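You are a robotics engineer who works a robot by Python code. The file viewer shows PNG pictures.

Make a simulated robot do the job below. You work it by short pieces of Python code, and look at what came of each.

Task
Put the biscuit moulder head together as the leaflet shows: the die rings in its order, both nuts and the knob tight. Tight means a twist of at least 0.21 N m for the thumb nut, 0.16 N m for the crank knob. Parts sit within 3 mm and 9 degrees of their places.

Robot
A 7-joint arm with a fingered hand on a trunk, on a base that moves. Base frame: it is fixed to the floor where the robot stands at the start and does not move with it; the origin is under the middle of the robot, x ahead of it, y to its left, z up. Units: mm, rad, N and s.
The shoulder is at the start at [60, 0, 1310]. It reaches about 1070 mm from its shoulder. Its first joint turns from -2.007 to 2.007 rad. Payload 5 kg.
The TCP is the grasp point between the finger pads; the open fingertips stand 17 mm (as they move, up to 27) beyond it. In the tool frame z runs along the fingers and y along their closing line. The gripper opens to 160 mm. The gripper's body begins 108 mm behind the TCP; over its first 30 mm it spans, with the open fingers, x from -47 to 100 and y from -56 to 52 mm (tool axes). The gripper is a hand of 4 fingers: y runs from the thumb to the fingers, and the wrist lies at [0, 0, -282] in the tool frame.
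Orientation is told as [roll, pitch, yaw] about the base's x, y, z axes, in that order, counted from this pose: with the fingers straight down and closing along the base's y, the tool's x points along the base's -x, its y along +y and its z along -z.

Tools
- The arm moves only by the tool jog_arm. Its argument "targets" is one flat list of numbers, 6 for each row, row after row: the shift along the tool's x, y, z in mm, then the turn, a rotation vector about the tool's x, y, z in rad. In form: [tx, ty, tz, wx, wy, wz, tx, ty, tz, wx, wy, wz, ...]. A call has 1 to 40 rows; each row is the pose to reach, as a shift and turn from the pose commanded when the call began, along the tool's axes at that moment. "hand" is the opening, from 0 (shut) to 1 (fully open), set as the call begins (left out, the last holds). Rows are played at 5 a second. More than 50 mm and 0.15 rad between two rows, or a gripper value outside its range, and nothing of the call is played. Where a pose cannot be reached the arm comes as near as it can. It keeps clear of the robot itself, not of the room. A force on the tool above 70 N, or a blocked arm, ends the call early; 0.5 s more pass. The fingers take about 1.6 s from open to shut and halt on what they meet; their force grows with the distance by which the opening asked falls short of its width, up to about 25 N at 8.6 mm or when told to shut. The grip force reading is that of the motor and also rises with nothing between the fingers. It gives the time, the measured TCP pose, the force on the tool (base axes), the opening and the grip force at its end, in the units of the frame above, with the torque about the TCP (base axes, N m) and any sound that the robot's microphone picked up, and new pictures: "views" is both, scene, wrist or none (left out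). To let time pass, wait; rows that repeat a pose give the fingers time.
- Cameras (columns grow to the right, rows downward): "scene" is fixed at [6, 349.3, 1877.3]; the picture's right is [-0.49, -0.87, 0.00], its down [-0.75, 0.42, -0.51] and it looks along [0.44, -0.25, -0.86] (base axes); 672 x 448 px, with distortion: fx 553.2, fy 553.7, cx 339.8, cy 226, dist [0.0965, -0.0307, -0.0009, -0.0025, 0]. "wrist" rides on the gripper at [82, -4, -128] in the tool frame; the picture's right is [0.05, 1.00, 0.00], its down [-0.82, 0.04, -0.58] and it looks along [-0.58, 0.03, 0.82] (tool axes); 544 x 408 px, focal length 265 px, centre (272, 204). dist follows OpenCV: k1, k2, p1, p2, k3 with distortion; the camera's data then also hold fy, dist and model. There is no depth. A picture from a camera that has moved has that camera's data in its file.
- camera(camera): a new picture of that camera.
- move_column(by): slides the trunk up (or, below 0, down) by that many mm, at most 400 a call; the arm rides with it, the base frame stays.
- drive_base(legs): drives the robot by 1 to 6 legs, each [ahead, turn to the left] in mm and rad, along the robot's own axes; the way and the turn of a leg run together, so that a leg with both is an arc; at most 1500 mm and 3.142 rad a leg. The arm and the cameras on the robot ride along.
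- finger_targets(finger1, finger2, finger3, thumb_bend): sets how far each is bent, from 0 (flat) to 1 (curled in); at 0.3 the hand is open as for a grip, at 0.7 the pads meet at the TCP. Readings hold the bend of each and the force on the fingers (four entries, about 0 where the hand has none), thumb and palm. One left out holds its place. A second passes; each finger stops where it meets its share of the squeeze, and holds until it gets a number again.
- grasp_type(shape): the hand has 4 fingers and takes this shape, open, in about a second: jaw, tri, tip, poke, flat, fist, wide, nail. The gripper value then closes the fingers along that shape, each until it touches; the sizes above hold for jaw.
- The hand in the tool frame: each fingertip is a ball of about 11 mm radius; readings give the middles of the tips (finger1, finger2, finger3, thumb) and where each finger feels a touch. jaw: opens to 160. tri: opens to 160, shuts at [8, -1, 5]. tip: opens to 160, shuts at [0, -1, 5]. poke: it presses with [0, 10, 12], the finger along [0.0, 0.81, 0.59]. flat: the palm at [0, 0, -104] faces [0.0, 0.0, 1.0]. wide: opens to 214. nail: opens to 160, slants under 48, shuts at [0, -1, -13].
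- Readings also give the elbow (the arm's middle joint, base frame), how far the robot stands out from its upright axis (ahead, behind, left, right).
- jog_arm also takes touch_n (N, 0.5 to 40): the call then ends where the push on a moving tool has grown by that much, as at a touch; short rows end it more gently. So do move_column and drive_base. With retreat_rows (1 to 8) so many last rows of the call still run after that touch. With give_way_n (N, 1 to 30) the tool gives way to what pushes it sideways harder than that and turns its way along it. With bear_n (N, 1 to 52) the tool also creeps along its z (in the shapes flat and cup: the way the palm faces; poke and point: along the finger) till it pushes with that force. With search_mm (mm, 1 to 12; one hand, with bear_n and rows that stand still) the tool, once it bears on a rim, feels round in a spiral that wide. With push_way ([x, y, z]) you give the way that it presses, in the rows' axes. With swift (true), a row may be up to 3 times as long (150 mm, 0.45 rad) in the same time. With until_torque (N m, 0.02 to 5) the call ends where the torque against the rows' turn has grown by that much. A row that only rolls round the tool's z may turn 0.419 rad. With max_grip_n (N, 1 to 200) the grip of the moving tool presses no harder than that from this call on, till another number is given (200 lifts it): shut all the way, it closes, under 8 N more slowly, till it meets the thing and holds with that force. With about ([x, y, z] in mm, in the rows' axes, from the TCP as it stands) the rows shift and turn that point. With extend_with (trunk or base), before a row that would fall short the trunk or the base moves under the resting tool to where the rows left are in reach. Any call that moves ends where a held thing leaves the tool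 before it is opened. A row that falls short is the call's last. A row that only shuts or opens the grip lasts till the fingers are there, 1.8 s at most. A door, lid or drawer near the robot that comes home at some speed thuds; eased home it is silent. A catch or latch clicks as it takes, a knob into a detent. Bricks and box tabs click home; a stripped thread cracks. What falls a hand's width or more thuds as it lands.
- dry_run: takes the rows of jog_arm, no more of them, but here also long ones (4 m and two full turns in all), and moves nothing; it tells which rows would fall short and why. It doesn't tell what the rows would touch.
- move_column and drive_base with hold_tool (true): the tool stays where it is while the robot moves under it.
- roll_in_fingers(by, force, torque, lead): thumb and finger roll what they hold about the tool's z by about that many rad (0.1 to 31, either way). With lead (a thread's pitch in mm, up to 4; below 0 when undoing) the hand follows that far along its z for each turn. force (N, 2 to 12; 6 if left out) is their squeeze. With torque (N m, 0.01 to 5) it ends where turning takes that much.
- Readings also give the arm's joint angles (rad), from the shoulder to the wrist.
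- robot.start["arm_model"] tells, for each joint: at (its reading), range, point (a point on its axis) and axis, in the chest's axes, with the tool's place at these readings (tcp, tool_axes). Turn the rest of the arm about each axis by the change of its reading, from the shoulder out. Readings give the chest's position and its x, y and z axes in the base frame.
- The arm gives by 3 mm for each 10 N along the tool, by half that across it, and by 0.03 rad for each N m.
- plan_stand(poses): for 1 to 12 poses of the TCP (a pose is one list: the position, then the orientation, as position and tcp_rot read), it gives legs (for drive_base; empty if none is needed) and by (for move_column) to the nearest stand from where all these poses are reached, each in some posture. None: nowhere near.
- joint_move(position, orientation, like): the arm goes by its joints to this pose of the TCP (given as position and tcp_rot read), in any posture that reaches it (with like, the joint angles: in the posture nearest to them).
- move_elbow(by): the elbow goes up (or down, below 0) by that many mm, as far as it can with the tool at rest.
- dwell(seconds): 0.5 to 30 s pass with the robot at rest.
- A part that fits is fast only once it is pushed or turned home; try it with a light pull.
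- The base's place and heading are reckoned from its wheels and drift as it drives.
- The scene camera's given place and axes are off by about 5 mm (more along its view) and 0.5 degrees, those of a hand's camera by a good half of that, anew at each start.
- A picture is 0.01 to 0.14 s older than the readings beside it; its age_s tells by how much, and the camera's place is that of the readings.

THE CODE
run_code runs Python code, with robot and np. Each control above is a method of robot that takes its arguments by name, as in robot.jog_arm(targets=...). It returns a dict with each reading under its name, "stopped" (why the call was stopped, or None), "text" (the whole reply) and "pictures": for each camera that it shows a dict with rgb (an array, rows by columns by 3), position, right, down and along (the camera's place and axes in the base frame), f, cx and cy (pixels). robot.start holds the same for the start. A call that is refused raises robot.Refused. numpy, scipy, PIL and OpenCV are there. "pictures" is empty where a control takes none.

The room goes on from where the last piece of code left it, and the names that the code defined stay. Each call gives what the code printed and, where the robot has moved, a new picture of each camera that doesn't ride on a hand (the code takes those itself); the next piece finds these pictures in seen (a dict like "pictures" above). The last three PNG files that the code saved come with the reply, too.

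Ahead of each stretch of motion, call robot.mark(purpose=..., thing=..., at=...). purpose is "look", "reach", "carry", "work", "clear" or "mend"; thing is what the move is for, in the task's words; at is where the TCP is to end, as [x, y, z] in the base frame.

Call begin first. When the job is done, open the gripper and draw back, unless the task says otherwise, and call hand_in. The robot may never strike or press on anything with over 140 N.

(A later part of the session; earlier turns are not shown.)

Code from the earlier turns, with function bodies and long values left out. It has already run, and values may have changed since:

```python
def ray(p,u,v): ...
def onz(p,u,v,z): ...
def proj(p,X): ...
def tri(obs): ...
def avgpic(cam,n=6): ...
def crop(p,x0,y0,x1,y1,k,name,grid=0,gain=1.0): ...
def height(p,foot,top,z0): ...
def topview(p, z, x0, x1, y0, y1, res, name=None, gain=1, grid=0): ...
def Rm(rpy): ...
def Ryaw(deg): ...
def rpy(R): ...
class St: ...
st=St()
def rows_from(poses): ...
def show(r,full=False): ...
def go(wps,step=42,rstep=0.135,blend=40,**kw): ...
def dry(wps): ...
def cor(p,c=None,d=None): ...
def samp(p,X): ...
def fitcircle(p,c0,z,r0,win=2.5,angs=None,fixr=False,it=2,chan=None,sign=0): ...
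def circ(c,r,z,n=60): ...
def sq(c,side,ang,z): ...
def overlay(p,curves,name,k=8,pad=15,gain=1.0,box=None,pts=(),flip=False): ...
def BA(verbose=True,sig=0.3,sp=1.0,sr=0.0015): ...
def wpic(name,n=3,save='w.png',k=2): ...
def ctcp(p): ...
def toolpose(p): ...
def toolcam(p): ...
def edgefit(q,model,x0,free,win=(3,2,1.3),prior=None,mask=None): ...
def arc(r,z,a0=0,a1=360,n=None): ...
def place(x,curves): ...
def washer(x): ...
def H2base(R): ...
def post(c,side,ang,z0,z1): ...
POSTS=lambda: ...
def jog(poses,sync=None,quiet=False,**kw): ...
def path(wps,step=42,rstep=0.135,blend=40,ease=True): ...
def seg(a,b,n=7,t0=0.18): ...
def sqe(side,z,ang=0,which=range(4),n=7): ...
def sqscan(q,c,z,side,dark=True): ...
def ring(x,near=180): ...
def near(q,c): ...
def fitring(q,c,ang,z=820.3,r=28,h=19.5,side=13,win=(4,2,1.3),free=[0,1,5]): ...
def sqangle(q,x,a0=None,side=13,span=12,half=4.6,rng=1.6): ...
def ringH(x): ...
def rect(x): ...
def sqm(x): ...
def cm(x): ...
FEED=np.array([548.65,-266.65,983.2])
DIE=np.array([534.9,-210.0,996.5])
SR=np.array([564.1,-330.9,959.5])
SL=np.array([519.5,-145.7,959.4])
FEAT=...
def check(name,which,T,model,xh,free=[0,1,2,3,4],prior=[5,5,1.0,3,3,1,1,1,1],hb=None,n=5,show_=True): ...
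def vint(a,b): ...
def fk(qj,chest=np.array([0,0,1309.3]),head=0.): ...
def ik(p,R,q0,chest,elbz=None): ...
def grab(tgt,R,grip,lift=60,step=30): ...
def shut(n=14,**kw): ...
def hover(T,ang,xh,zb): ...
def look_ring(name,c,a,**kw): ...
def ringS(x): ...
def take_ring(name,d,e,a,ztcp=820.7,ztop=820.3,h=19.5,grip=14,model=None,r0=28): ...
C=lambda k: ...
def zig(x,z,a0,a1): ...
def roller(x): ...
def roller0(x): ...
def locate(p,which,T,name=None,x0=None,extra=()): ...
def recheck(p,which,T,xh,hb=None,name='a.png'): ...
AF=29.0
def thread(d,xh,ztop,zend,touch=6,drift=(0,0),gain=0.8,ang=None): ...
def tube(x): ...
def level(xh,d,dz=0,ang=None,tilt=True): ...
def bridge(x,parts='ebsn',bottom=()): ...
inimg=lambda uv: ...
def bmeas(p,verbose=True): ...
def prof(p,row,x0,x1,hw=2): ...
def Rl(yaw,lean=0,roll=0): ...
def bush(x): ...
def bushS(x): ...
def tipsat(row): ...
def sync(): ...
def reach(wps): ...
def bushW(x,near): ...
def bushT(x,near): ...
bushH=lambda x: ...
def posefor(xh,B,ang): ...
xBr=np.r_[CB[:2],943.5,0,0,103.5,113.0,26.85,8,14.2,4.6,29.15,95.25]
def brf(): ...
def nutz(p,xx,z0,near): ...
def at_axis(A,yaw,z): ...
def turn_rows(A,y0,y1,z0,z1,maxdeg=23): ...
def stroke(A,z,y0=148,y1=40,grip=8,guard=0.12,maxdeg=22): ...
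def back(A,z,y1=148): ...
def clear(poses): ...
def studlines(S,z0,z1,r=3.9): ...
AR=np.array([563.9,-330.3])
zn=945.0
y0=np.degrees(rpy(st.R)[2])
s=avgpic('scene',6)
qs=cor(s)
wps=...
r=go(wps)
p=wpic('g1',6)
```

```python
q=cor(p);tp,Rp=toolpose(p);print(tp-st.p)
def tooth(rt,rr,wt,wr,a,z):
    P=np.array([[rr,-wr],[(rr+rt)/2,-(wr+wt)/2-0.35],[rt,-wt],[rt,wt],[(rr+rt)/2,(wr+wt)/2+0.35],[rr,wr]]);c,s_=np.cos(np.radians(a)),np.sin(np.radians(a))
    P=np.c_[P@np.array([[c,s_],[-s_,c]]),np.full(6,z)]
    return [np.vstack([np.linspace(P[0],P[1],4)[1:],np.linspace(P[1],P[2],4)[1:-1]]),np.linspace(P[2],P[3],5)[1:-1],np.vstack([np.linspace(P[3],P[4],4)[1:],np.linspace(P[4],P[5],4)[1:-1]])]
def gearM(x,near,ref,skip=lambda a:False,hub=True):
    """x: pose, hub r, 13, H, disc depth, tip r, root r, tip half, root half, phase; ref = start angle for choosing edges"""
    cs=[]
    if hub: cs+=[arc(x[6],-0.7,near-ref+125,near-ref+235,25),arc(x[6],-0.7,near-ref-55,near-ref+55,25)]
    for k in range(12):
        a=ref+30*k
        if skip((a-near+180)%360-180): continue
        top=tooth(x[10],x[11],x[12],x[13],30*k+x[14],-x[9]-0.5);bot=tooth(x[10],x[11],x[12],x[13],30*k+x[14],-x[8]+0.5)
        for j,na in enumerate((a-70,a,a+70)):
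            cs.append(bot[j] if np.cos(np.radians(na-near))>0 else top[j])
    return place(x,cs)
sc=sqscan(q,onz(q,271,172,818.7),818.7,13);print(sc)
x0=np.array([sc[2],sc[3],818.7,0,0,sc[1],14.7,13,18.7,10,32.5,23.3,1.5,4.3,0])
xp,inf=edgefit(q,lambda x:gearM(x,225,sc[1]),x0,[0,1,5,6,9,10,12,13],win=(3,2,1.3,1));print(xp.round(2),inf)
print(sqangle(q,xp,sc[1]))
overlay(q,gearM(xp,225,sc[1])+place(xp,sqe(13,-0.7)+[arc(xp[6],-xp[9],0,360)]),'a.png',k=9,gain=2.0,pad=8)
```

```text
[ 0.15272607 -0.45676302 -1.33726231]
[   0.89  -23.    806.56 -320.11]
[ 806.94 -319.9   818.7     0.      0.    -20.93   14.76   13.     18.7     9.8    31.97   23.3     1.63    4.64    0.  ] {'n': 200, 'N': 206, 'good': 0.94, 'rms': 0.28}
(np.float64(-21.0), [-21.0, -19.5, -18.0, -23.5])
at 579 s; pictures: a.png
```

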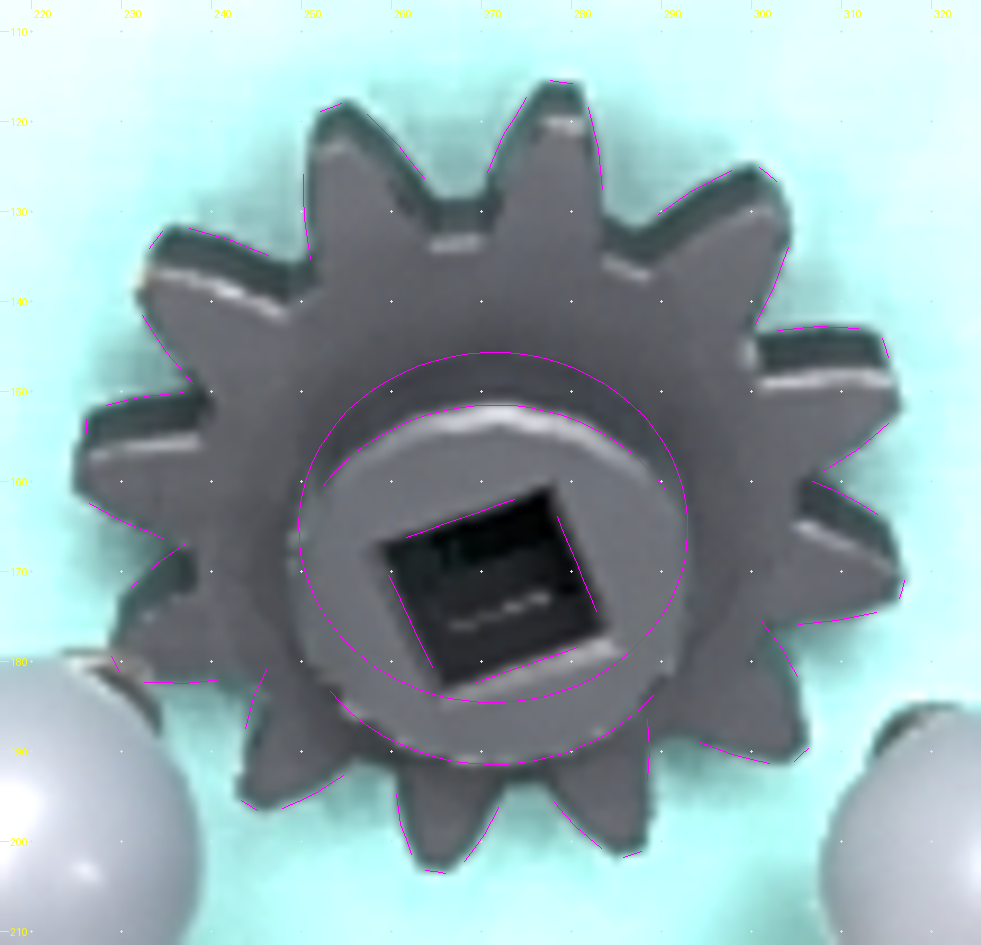

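```python
xg=xp.copy()
t=np.r_[(xp[:3]-H2base(st.R)@np.array([0,-1.5,0])-(tp-st.p))[:2],808.4];print(t)
r=go([(t+[0,0,16],st.R),(t,st.R)],step=15,touch_n=2)
if r['stopped']: sync()
r=shut(6)
p=wpic('g2',5);qt=toolcam(p);tp,Rp=toolpose(p);Hb=H2base(Rp)
c=Hb.T@(xp[:3]-tp);print(c)
skipH=lambda a:45<abs(a)<135
x0=xg.copy();x0[:6]=[*c,0,0,xp[5]-45+90]
gearH=lambda x,ref=x0[5]:gearM(x,180,ref,skipH)
xh,inf=edgefit(qt,gearH,x0,[0,1,2,3,4,5],prior=[5,5,2,1,2,3]+[1]*9,win=(4,2,1.3,1));print(xh[:6].round(2),inf)
overlay(qt,gearH(xh),'a.png',k=8,pad=12,gain=2)
```

```text
[ 805.72321334 -318.38125196  808.4       ]
t 581.2 pos [807.4, -318.1, 808.2] rpy(deg) [ 0.2 -0.3 45. ] F [0.2, -0.8, 1.8] M [0.0, 0.03, 0.02] w 36.5 gf 0.1 stop stopped in row 5: the force on the tool changed by as much as was asked; the commanded pose now lies on the row's line, as far along as the tool got
   touch: [-, [1.4, 22.3, -0.6], -, [1.3, -31.0, -1.1]] | joints allow a turn about the tool's z of: [0.349, -6.283] | stopped in row 5: the force on the tool changed by as much as was asked; the commanded pose now lies on the row's line, as far along as the tool got
sync: dp [-0.02 -0.22  0.29] rpy [ 0.01  0.01 44.99] was [ 0.  0. 45.]
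t 581.9 pos [807.1, -318.0, 808.5] rpy(deg) [ 0.2 -0.3 45. ] F [0.0, 0.5, 1.6] M [-0.02, -0.02, -0.02] w 27.5 gf 4.0 stop None
   mean force: [-0.05, -0.18, 1.7] | touch: [-, [-0.3, 15.3, -7.3], -, [-1.5, -20.1, -7.0]] | joints allow a turn about the tool's z of: [0.349, -6.283]
[[29.7, 125.6, -14.9], [0.1, 22.9, -12.1], [-29.9, 124.4, -14.6], [-0.3, -25.3, -13.7]] [0.0, 2.0, 0.0, 0.1, 2.4, 0.0]
[ 0.2198287  -0.56789809 10.05308546]
[-0.51 -0.92 10.83 -0.33  0.56 23.84] {'n': 124, 'N': 128, 'good': 0.92, 'rms': 0.34}
at 582 s; pictures: scene, w.png, a.png
```

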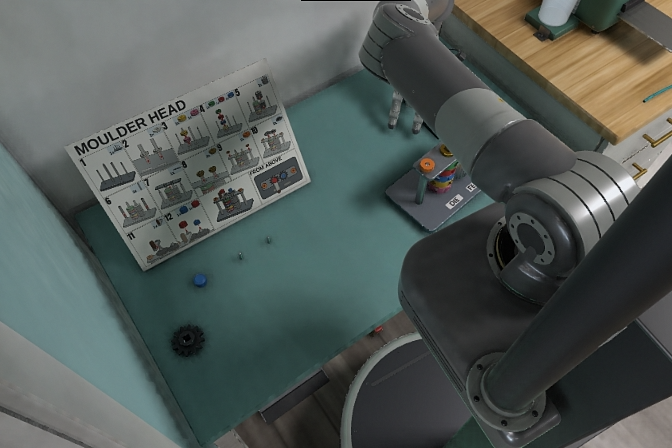

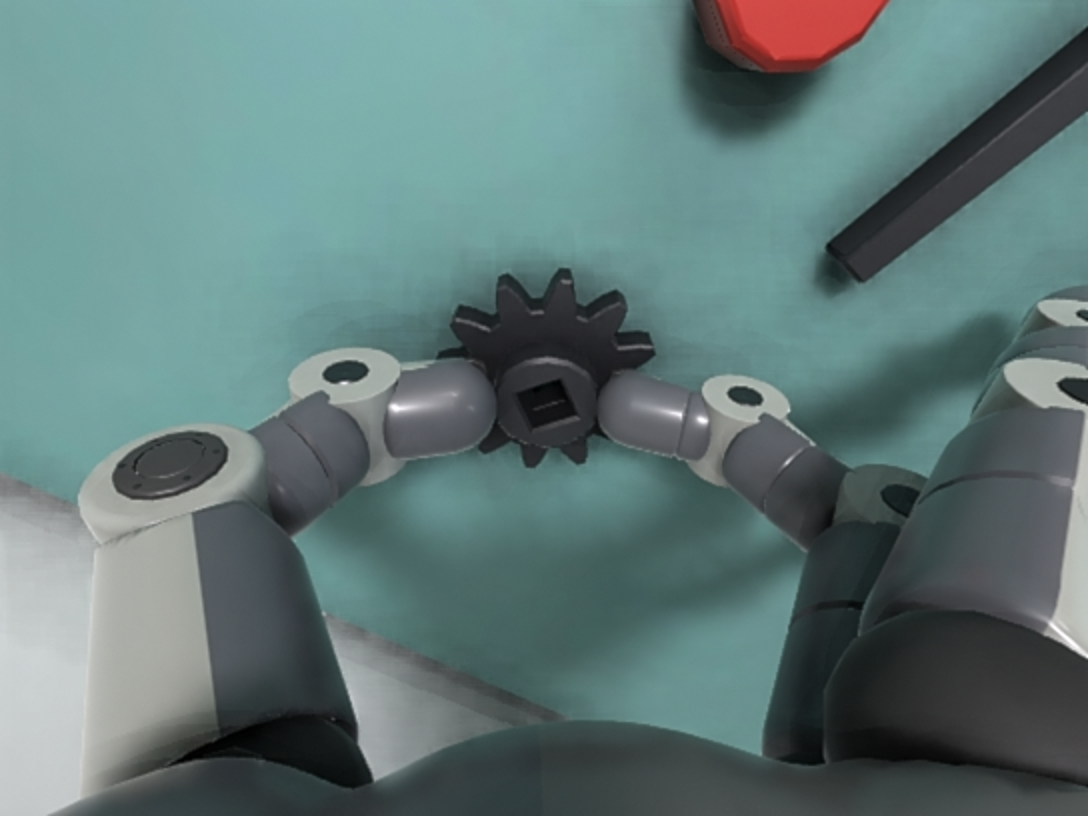

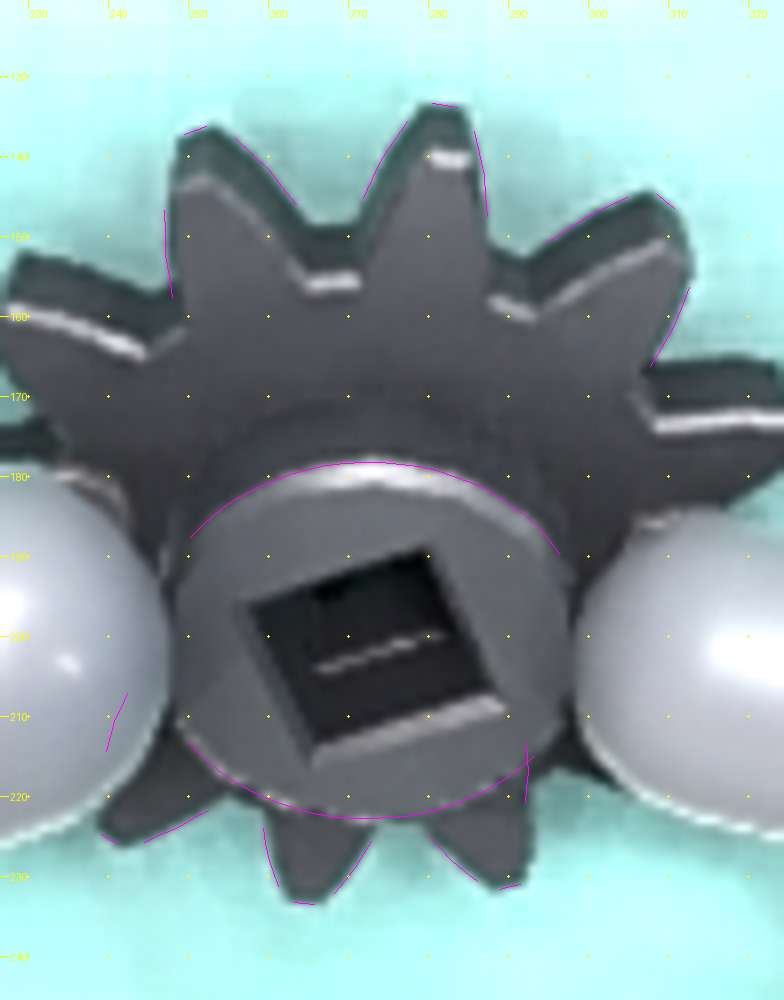

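```python
robot.mark(purpose='carry',thing='gear',at=[548,-267,960])
t=st.p.copy()
r=jog([(t+[0,0,z],st.R) for z in (0.6,1.5,3,5,8,12)],hand=0,max_grip_n=8)
if r['stopped']: sync()
print(r['fingertips'],r['finger forces'])
p=wpic('g3',5,save=None);qt=toolcam(p)
x,inf=edgefit(qt,gearH,xh,[0,1,2,3,4,5],prior=[5,5,2,1,2,3]+[1]*9,win=(4,2,1.3,1));print(x[:6].round(2),inf)
overlay(qt,gearH(x),'a.png',k=8,pad=12,gain=2)
```

```text
t 583.6 pos [804.2, -317.7, 820.6] rpy(deg) [ 0.2 -0.3 45. ] F [0.3, 0.3, -0.5] M [0.02, 0.01, 0.01] w 21.3 gf 4.6 stop None
   touch: [-, [-1.7, 12.4, -2.3], -, [-3.8, -16.7, -1.7]] | joints allow a turn about the tool's z of: [0.349, -6.283]
[[29.7, 106.2, -0.8], [-0.6, 20.1, -11.6], [-30.7, 106.5, -1.6], [0.2, -24.8, -14.2]] [0.1, 2.9, 0.0, 0.1, 2.9, 0.0]
[ 0.39 -1.86  5.46 -1.94  0.89 25.05] {'n': 126, 'N': 128, 'good': 0.87, 'rms': 0.38}
at 584 s; pictures: scene, a.png
```

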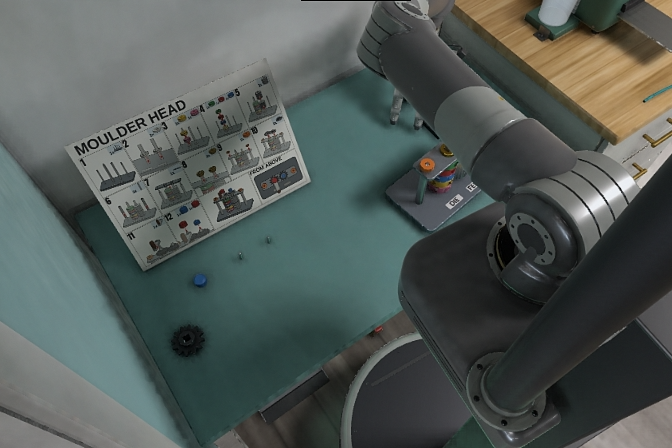

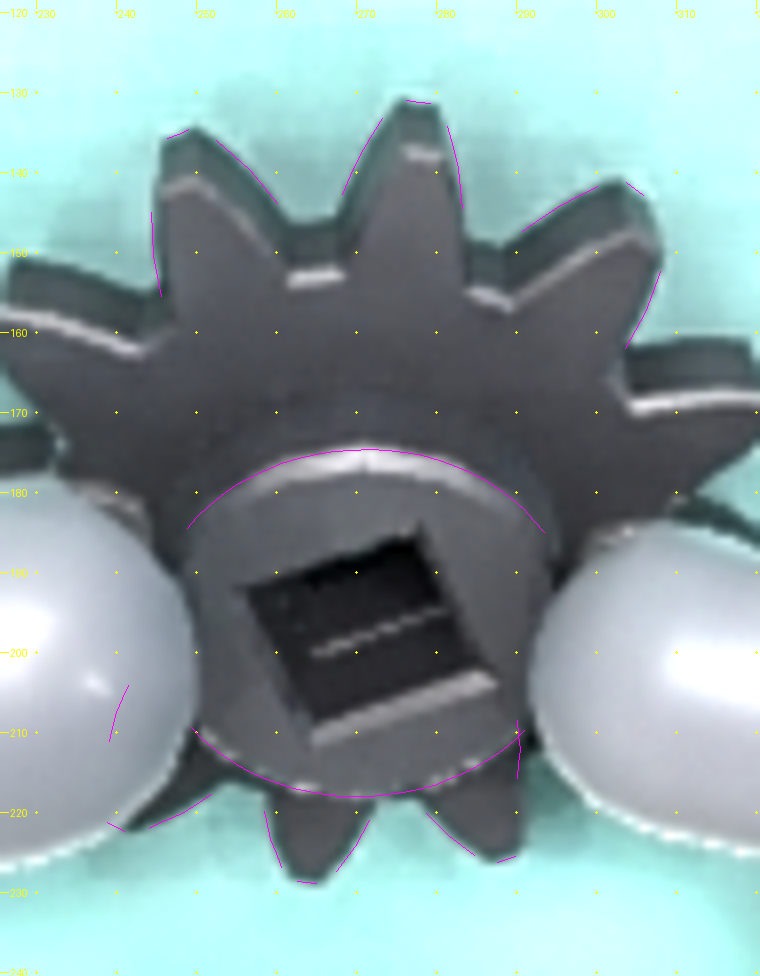

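```python
r=jog([(st.p+[0,0,1.5],st.R),(st.p+[0,0,3],st.R),(st.p+[0,0,4],st.R)],hand=0,max_grip_n=10)
print(r['fingertips'],r['finger forces'])
p=wpic('g4',5,save=None);qt=toolcam(p)
xh,inf=edgefit(qt,gearH,x,[0,1,2,3,4,5],prior=[5,5,2,1,2,3]+[1]*9,win=(4,2,1.3,1));print(xh[:6].round(2),inf)
```

```text
t 584.7 pos [807.0, -319.6, 824.9] rpy(deg) [ 0.3 -0.3 45. ] F [-0.4, 0.0, -0.3] M [-0.01, -0.02, -0.02] w 20.3 gf 8.0 stop None
   touch: [-, [-0.6, 12.7, -1.7], -, [-2.7, -17.1, -1.9]] | joints allow a turn about the tool's z of: [0.349, -6.283]
[[29.9, 94.6, 3.9], [-0.6, 20.3, -11.2], [-29.8, 94.6, 5.5], [0.2, -24.8, -14.2]] [0.1, 6.3, 0.0, 0.0, 6.2, 0.1]
[ 0.37 -1.74  5.08 -2.    0.88 24.92] {'n': 125, 'N': 128, 'good': 0.87, 'rms': 0.38}
at 585 s; pictures: scene
```

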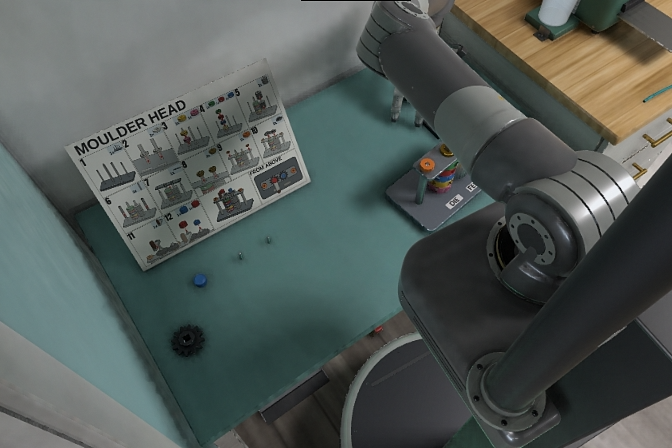

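```python
tgt,R=posefor(xh,np.r_[FEED[:2],988.5],90+AF);print(tgt,np.degrees(rpy(R)))
wps=[(np.array([800,-316,875.]),Ryaw(48)),(np.array([720,-285,1026.]),Ryaw(78)),(np.r_[tgt[:2],1026],R),(tgt,R)]
r=go(wps,step=34)
sync()
p=wpic('g5',5);qt=toolcam(p)
xh2,inf=edgefit(qt,gearH,xh,[0,1,2,3,4,5],prior=[5,5,1,1,2,3]+[1]*9,win=(2,1.3,1));print(xh2[:6].round(2),inf)
def baseerr(p,xh,T,cs,show=None):
    q=cor(p);tp,Rp=toolpose(p);Hb=H2base(Rp)
    xx,inf=edgefit(q,lambda x:[c+x[:3] for c in cs],[0,0,0],[0,1,2],win=(3,2,1.3),prior=[3,3,0.4])
    W=tp+Hb@place(xh,[np.array([[0,0,-xh[8]]])])[0][0]
    print('base',xx.round(2),inf,'err',(W-T-xx).round(2),'tp-cmd',(tp-st.p).round(1))
    if show: overlay(q,[c+xx for c in cs],show,k=5,pad=20,gain=1.2)
    return T+xx-W
bredge=lambda a,b:place(xBr,[seg([a,s_*26.85,-0.7],[b,s_*26.85,-0.7],30,0) for s_ in(1,-1)])
nutc=lambda S,z=958.3:[arc(14.55,-1,0,360,49)+np.r_[S[:2],z]]
d=baseerr(p,xh2,FEED,bredge(-105,-60)+nutc(SR),'a.png')
```

```text
[ 546.76236899 -267.07521036 1002.17940736] [ 2.00302638 -0.87911676 94.04757563]
t 588.1 pos [545.0, -265.3, 1000.7] rpy(deg) [ 1.9 -0.9 93.9] F [0.8, 0.5, -1.3] M [0.0, -0.02, 0.01] w 19.7 gf 9.7 stop None
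   touch: [-, [-0.9, 12.9, -2.4], -, [-2.9, -16.6, -2.6]] | joints allow a turn about the tool's z of: [2.269, -6.109]
sync: dp [-0.12 -0.02 -0.41] rpy [ 1.99 -0.87 94.05] was [ 2.   -0.88 94.05]
[ 0.04 -1.79  5.47 -1.09  1.85 25.2 ] {'n': 127, 'N': 128, 'good': 0.77, 'rms': 0.46}
base [ 0.75 -0.38  0.11] {'n': 109, 'N': 109, 'good': 0.61, 'rms': 0.61} err [-1.74 -0.41  5.36] tp-cmd [-0.7 -0.1  0.2]
at 588 s; pictures: scene, w.png, a.png
```

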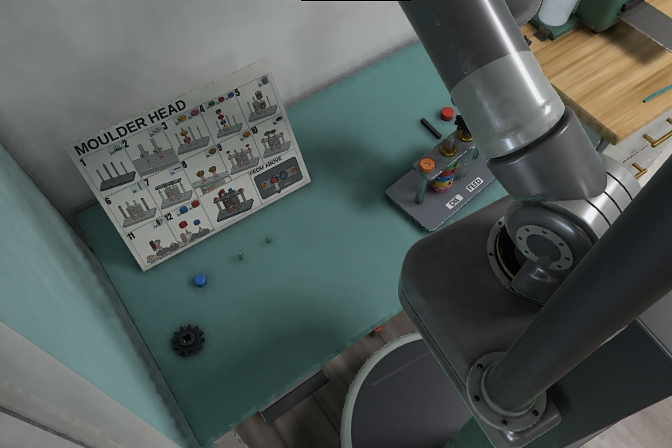

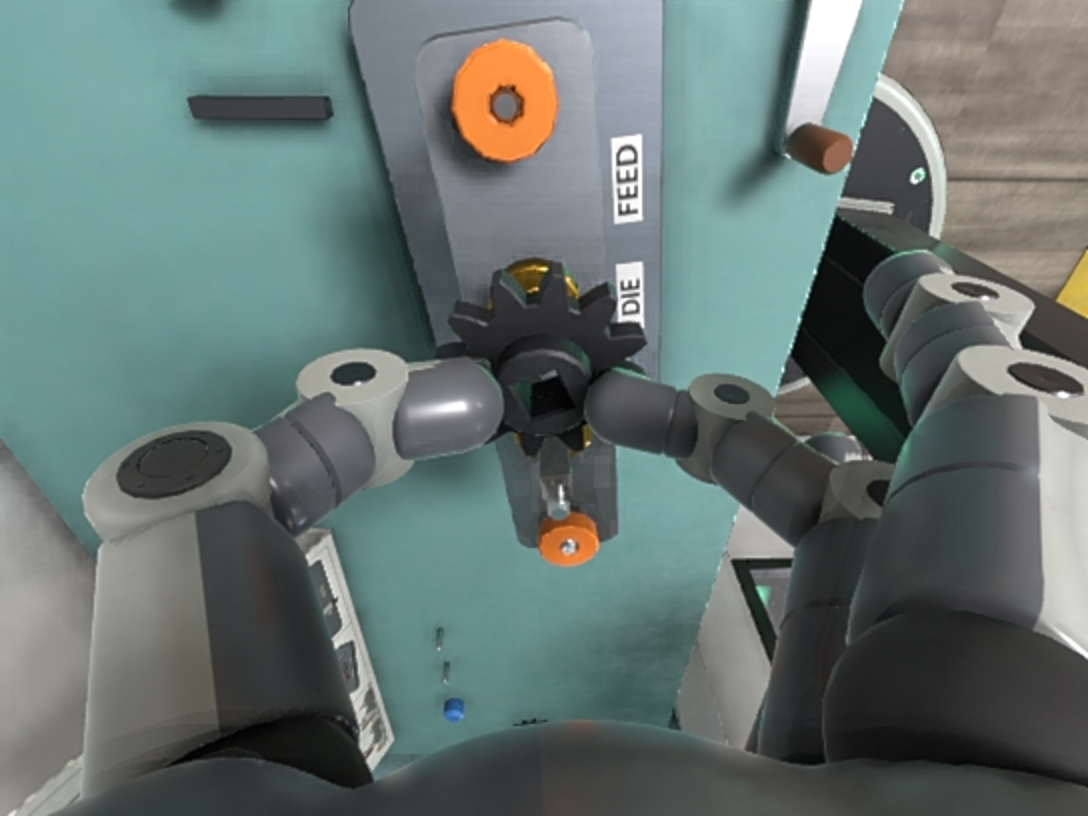

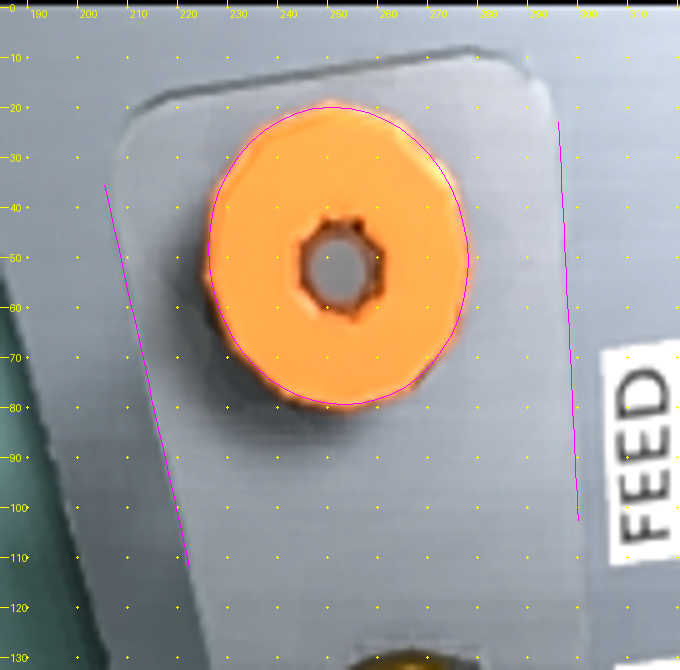

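```python
d2=baseerr(p,xh2,FEED,FEAT['F']()+nutc(SR)+[arc(3.1,0,0,360,25)+SR])
dd=(d+d2)/2;assert np.linalg.norm((d-d2)[:2])<1.0
xh=(xh+xh2)/2;xh[:3]=xh2[:3]
B=st.p+H2base(st.R)@place(xh2,[np.array([[0,0,-18.7]])])[0][0]+np.r_[dd[:2]*0.9,0]
t,R=posefor(xh,B,90+AF);off=t[2]-B[2];print(t,B)
zs=[986,984,982.5,981,978.5,974,964,956,953.5,952,950.5,949]
r=jog([(np.r_[t[:2],z+off],R) for z in zs],touch_n=4)
sync();print('bottom z',st.p[2]-off,r['finger forces'])
p=wpic('g6',4);qt=toolcam(p)
x,inf=edgefit(qt,gearH,xh,[0,1,2,3,4,5],prior=[5,5,1,1,3,3]+[1]*9,win=(3,2,1.3,1));print(x[:6].round(2),inf)
```

```text
base [ 0.7  -0.42  1.  ] {'n': 114, 'N': 114, 'good': 0.8, 'rms': 0.46} err [-1.7  -0.37  4.47] tp-cmd [-0.7 -0.1  0.2]
[ 547.95523663 -267.0310075  1001.76407457] [ 549.89689878 -266.9850233   988.48149516]
t 591.0 pos [547.3, -268.5, 968.3] rpy(deg) [ 1.7 -1.2 93.9] F [-1.8, -0.7, 0.9] M [0.05, 0.02, -0.03] w 20.2 gf 9.9 stop stopped in row 11: the force on the tool changed by as much as was asked; the commanded pose now lies on the row's line, as far along as the tool got
   touch: [-, [-1.1, 14.1, -2.4], -, [-1.8, -16.3, -3.0]] | joints allow a turn about the tool's z of: [1.92, -6.109] | stopped in row 11: the force on the tool changed by as much as was asked; the commanded pose now lies on the row's line, as far along as the tool got
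sync: dp [0.44 0.02 0.06] rpy [ 1.54 -1.36 93.91] was [ 1.55 -1.36 93.9 ]
bottom z 955.0550736761519 [0.0, 9.7, 0.0, 0.0, 8.1, 0.0]
[ 0.45 -1.26  5.07 -1.76  1.42 25.31] {'n': 127, 'N': 128, 'good': 0.72, 'rms': 0.49}
at 591 s; pictures: scene, w.png
```

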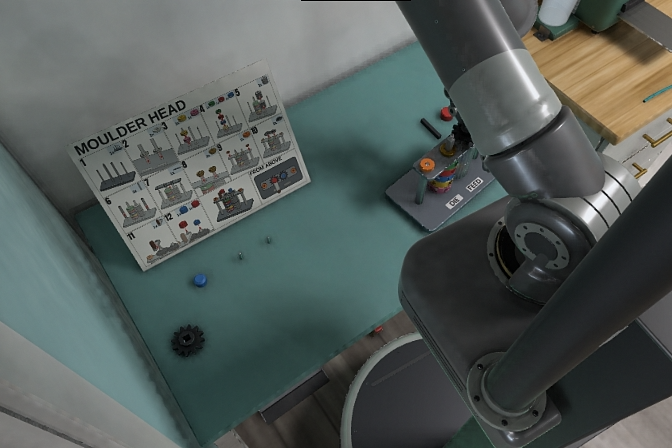

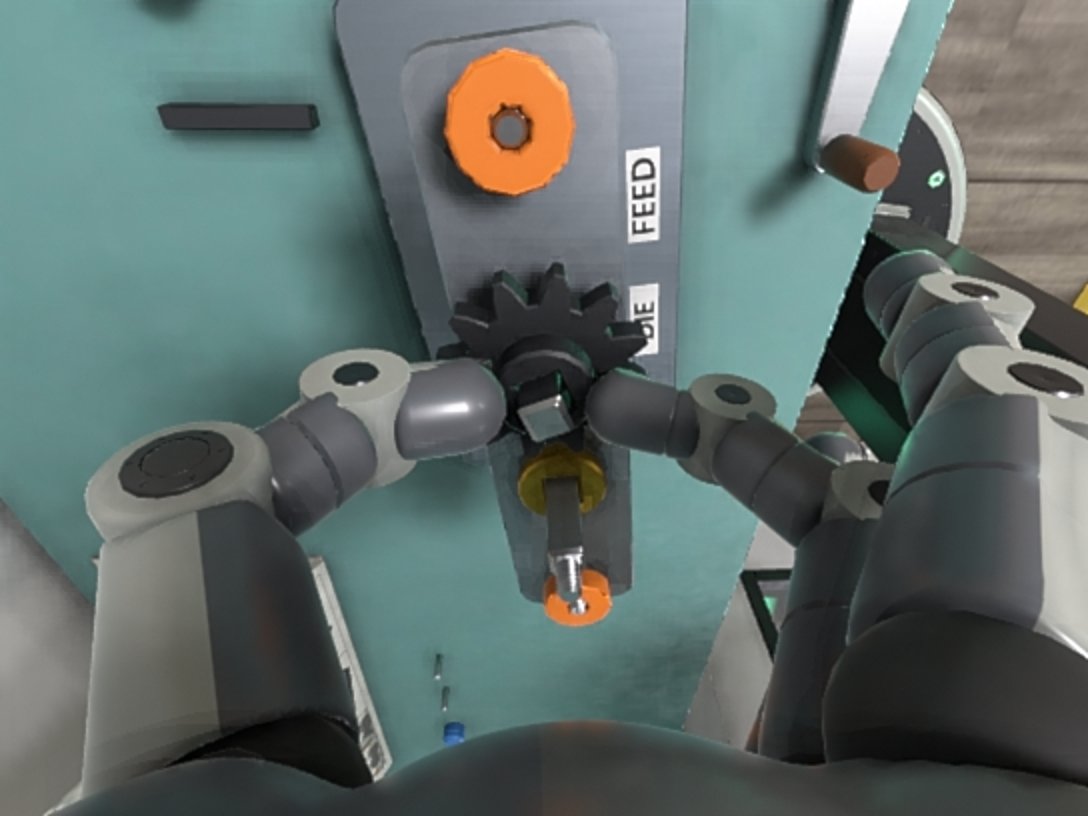

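```python
q=cor(p);tp,Rp=toolpose(p);Hb=H2base(Rp)
cs=FEAT['F']()+FEAT['f']()+FEAT['t']()+nutc(SR)
xx,inf=edgefit(q,lambda x:[c+x[:3] for c in cs],[0,0,0],[0,1,2],win=(3,2,1.3),prior=[3,3,1]);print(xx.round(2),inf,tp)
print('gear top',(tp+Hb@x[:3]-xx).round(2))
for zb in (949,951.5,954):
    m=lambda y:[arc(16.75,-1,a0,a1,15)+np.r_[DIE[:2],y[0]]+xx for a0,a1 in((20,70),(120,170))]
    print(zb,edgefit(q,m,[zb],[0],win=(2,1.3)))
overlay(q,[c+xx for c in cs+[arc(16.75,0,0,360)+np.r_[DIE[:2],z] for z in (943.5,950.5)]+nutc(SL)],'a.png',k=8,box=(225,160,335,320),gain=1.6)
s=avgpic('scene',6);crop(s,410,105,500,185,11,'b.png',0,1.8)
```

```text
[-0.62 -1.04  1.  ] {'n': 150, 'N': 150, 'good': 0.77, 'rms': 0.55} [ 546.85019101 -268.33595819  967.64733657]
gear top [ 548.85 -266.86  971.68]
949 (array([950.14734162]), {'n': 30, 'N': 30, 'good': 0.77, 'rms': 0.55})
951.5 (array([950.15389218]), {'n': 30, 'N': 30, 'good': 0.77, 'rms': 0.55})
954 (array([950.58176005]), {'n': 30, 'N': 30, 'good': 0.93, 'rms': 0.38})
at 591 s; pictures: a.png, b.png
```

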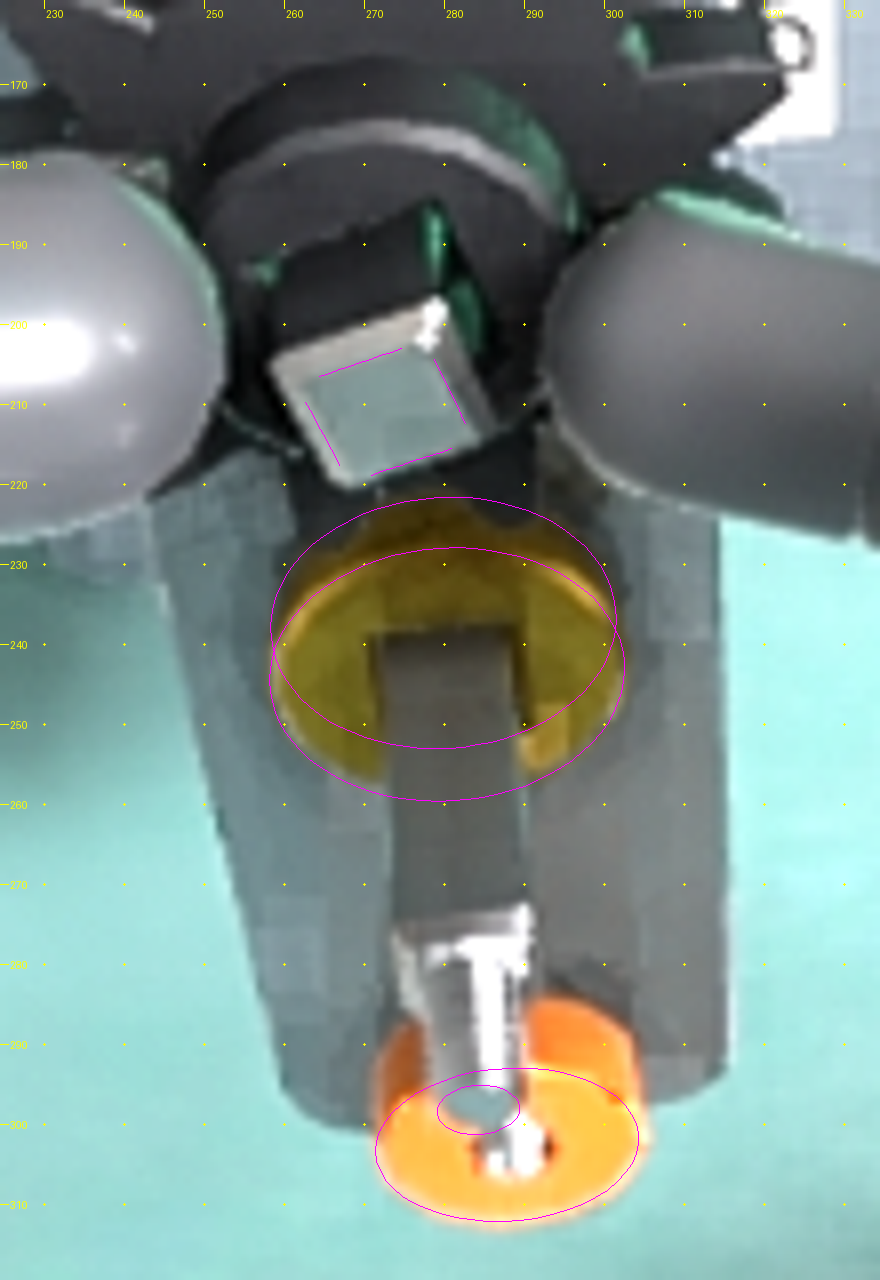

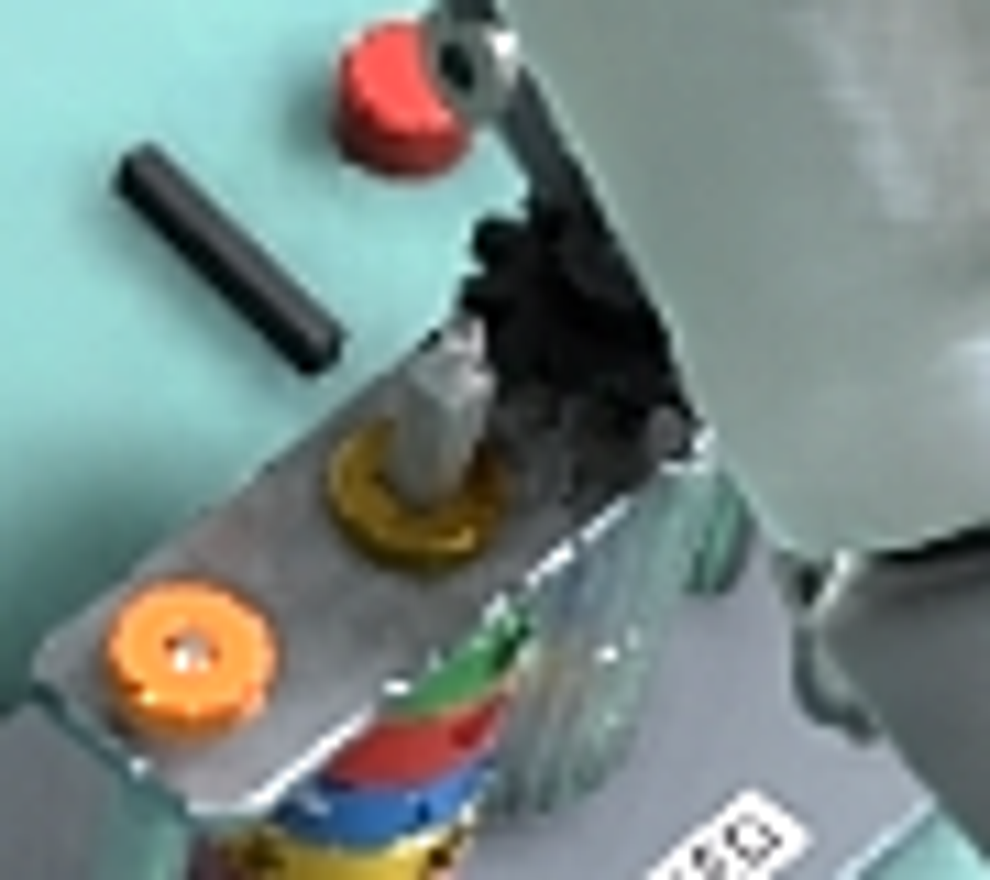

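```python
qs=cor(s);sc=sqscan(qs,[470,431],818.7,13);print(sc)
x0=xg.copy();x0[:6]=[sc[2],sc[3],818.7,0,0,sc[1]]
xB,inf=edgefit(qs,lambda x:gearM(x,190,sc[1],hub=False),x0,[0,1,5],win=(2,1.3,1));print(xB[:6].round(2),inf)
overlay(qs,gearM(xB,190,sc[1]),'a.png',k=14,gain=1.8,pad=6)
for yaw in (97,103,108,115):
    RB=Rl(yaw,6)
    print(yaw,reach([(np.array([547,-268,1020.]),Ryaw(95)),(np.array([500,60,1015.]),Rl(yaw,3)),(np.array([472,390,900.]),RB),(np.r_[xB[:2],845],RB),(np.r_[xB[:2],808],RB)]))
```

```text
[  0.78  -1.   472.2  430.45]
[472.72 430.51 818.7    0.     0.     4.04] {'n': 153, 'N': 156, 'good': 0.9, 'rms': 0.35}
97 every row is in reach
103 every row is in reach
108 every row is in reach
115 every row is in reach
at 591 s; pictures: scene, a.png
```

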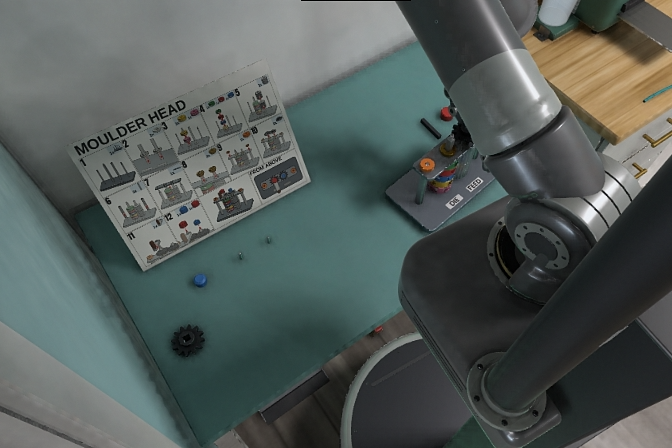

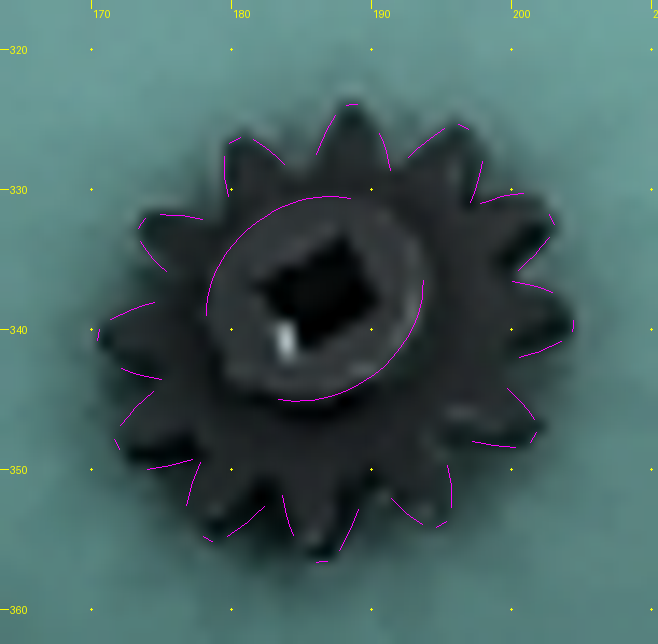

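```python
robot.mark(purpose='clear',thing='gear',at=[547,-268,1020])
r=jog([(st.p,st.R)],hand=0.24)
p=wpic('g7',4,save=None)
robot.mark(purpose='reach',thing='gear',at=[472,430,814])
RB=Rl(98,5)
wps=[(np.array([547,-267,1024.]),Ryaw(95)),(np.array([500,60,1015.]),Rl(97,3)),(np.array([473,392,900.]),RB),(np.r_[xB[:2]+[-1,-4],848],RB)]
r=go(wps)
p=wpic('h1',5);q=cor(p);tp,Rp=toolpose(p);print(tp-st.p)
xp,inf=edgefit(q,lambda x:gearM(x,278,4),xB,[0,1,5],win=(4,2,1.3,1));print(xp[:6].round(2),inf,sqangle(q,xp,4))
overlay(q,gearM(xp,278,4)+place(xp,sqe(13,-0.7)),'a.png',k=8,gain=2.0,pad=8)
# the first gear as it lay after the release
p7=st.pics['g7'];x,inf=edgefit(toolcam(p7),gearH,xh,[0,1,2,3,4,5],prior=[5,5,3,1,3,5]+[1]*9,win=(4,2,1.3,1));tp7,Rp7=toolpose(p7);print(x[:6].round(2),inf,tp7+H2base(Rp7)@x[:3],x[5]+np.degrees(rpy(Rp7)[2]))
```

```text
t 592.5 pos [548.4, -267.3, 968.2] rpy(deg) [ 1.7 -1.2 93.9] F [-0.2, 0.3, -0.6] M [-0.03, 0.01, 0.01] w 38.1 gf 0.1 stop None
   mean force: [-0.3, -0.47, 0.25] | joints allow a turn about the tool's z of: [1.92, -6.109]
t 597.2 pos [471.5, 426.6, 848.4] rpy(deg) [-0.1 -5.  98.1] F [0.6, -0.8, -0.1] M [0.02, 0.0, 0.02] w 37.8 gf 0.0 stop None
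   joints allow a turn about the tool's z of: [0.175, -6.283]
[-1.40692528 -0.29017922 -0.03630707]
[471.27 430.25 818.7    0.     0.     3.9 ] {'n': 199, 'N': 206, 'good': 0.84, 'rms': 0.37} (np.float64(4.5), [4.5, 4.5, 5.5, 5.0])
[-0.29 -0.66  5.28 -1.63  1.57 24.92] {'n': 125, 'N': 128, 'good': 0.75, 'rms': 0.46} [ 549.68972711 -266.45495607  972.73870187] 118.80061606659262
at 597 s; pictures: scene, w.png, a.png
```

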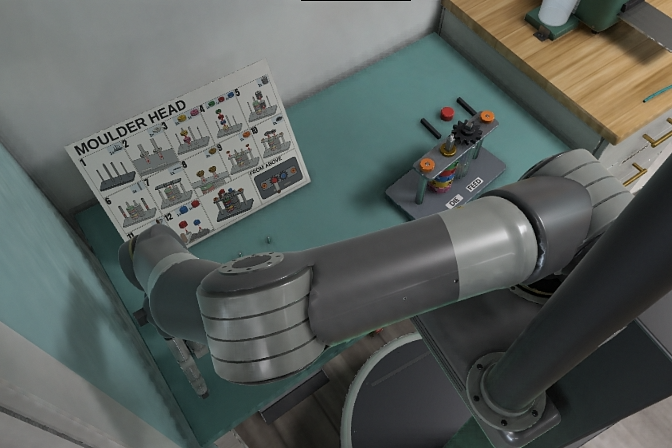

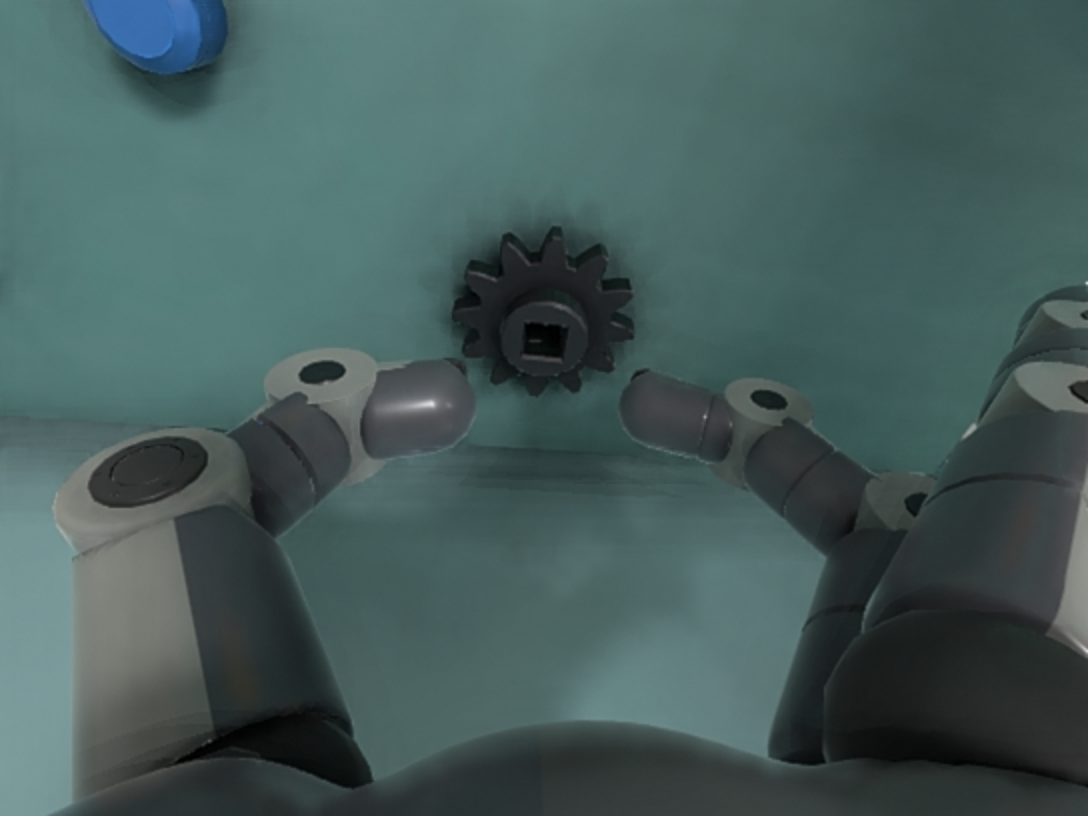

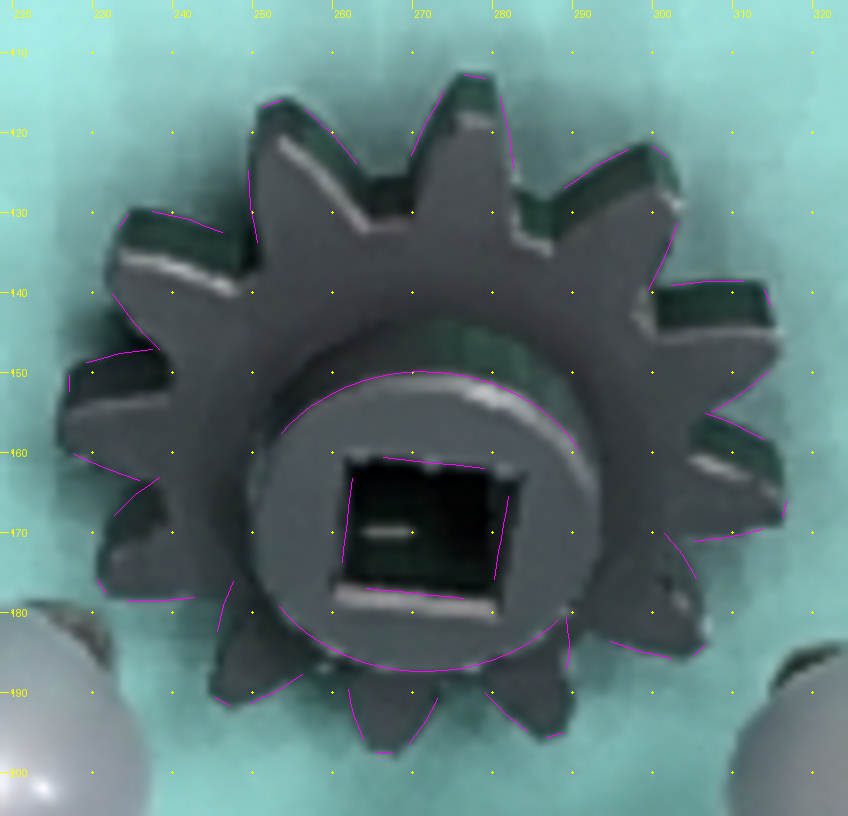

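```python
t=np.r_[xp[:2],818.7]-H2base(st.R)@np.array([0.3,-1.6,4.9])-np.r_[(tp-st.p)[:2]*0.7,0];print(t)
r=go([(t+[0,-0.5,14],st.R),(t,st.R)],step=15,touch_n=4)
if r['stopped']: sync()
r=shut(4)
p=wpic('h2',4,save=None);qt=toolcam(p)
x0=xg.copy();x0[:6]=[0.3,-1.6,4.9,0,5,-4.1]
gearH=lambda x:gearM(x,180,-4.1,skipH)
xh,inf=edgefit(qt,gearH,x0,[0,1,2,3,4,5],prior=[5,5,2,1,2,3]+[1]*9,win=(4,2,1.3,1));print(xh[:6].round(2),inf)
assert xh[2]>3.3
robot.mark(purpose='carry',thing='gear',at=[534,-210,967])
t=st.p.copy()
r=jog([(t+[0,0,z],st.R) for z in (0.8,2,4,7,10)])
if not r['stopped']: r=jog([(st.p+[0,-1,2],st.R),(st.p+[0,-3,4],st.R),(st.p+[0,-5,6],st.R)],hand=0,max_grip_n=10)
sync();print(r['finger forces'])
p=wpic('h3',4,save=None);qt=toolcam(p)
xh,inf=edgefit(qt,gearH,xh,[0,1,2,3,4,5],prior=[5,5,2,1,2,3]+[1]*9,win=(4,2,1.3,1));print(xh[:6].round(2),inf)
overlay(qt,gearH(xh),'a.png',k=8,pad=12,gain=2)
```

```text
[470.64787393 430.35835613 813.79249926]
t 599.0 pos [471.3, 430.8, 813.1] rpy(deg) [-0.1 -5.  98.2] F [-0.2, 0.6, 0.4] M [-0.02, 0.01, 0.01] w 37.8 gf 0.1 stop None
   joints allow a turn about the tool's z of: [0.175, -6.283]
t 600.5 pos [470.9, 430.0, 812.8] rpy(deg) [-0.2 -5.  98.2] F [0.8, 0.2, 2.1] M [0.01, 0.02, 0.0] w 21.4 gf 4.0 stop None
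   mean force: [0.11, -0.03, 0.71] | touch: [-, [-0.9, 11.3, -4.4], -, [0.1, -17.2, -3.8]] | joints allow a turn about the tool's z of: [0.175, -6.283]
[[30.5, 113.7, -5.9], [-0.5, 19.1, -11.6], [-30.0, 113.5, -7.1], [0.5, -25.7, -13.9]] [0.1, 4.0, 0.1, 0.0, 4.3, 0.0]
[-0.34 -2.73  5.61  0.15  5.39 -4.55] {'n': 123, 'N': 128, 'good': 0.8, 'rms': 0.41}
t 601.8 pos [469.9, 431.1, 823.0] rpy(deg) [-0.1 -5.  98.2] F [0.0, 0.1, -1.5] M [0.0, -0.03, 0.02] w 20.7 gf 4.2 stop None
   touch: [-, [-2.1, 11.8, -2.0], -, [0.3, -17.1, -1.3]] | joints allow a turn about the tool's z of: [0.175, -6.283]
t 602.7 pos [471.2, 424.9, 830.1] rpy(deg) [-0.1 -5.1 98.2] F [0.9, -0.3, 0.0] M [0.04, 0.0, 0.0] w 19.9 gf 10.2 stop None
   touch: [-, [-2.6, 13.3, -2.0], -, [-0.2, -16.7, -2.0]] | joints allow a turn about the tool's z of: [0.175, -6.283]
sync: dp [-0.13  0.1   0.08] rpy [-0.   -5.   97.99] was [ 0. -5. 98.]
[0.0, 8.7, 0.0, 0.0, 8.6, 0.0]
[-0.54 -2.61  5.19 -0.63  4.87 -5.04] {'n': 121, 'N': 128, 'good': 0.81, 'rms': 0.43}
at 603 s; pictures: scene, a.png
```

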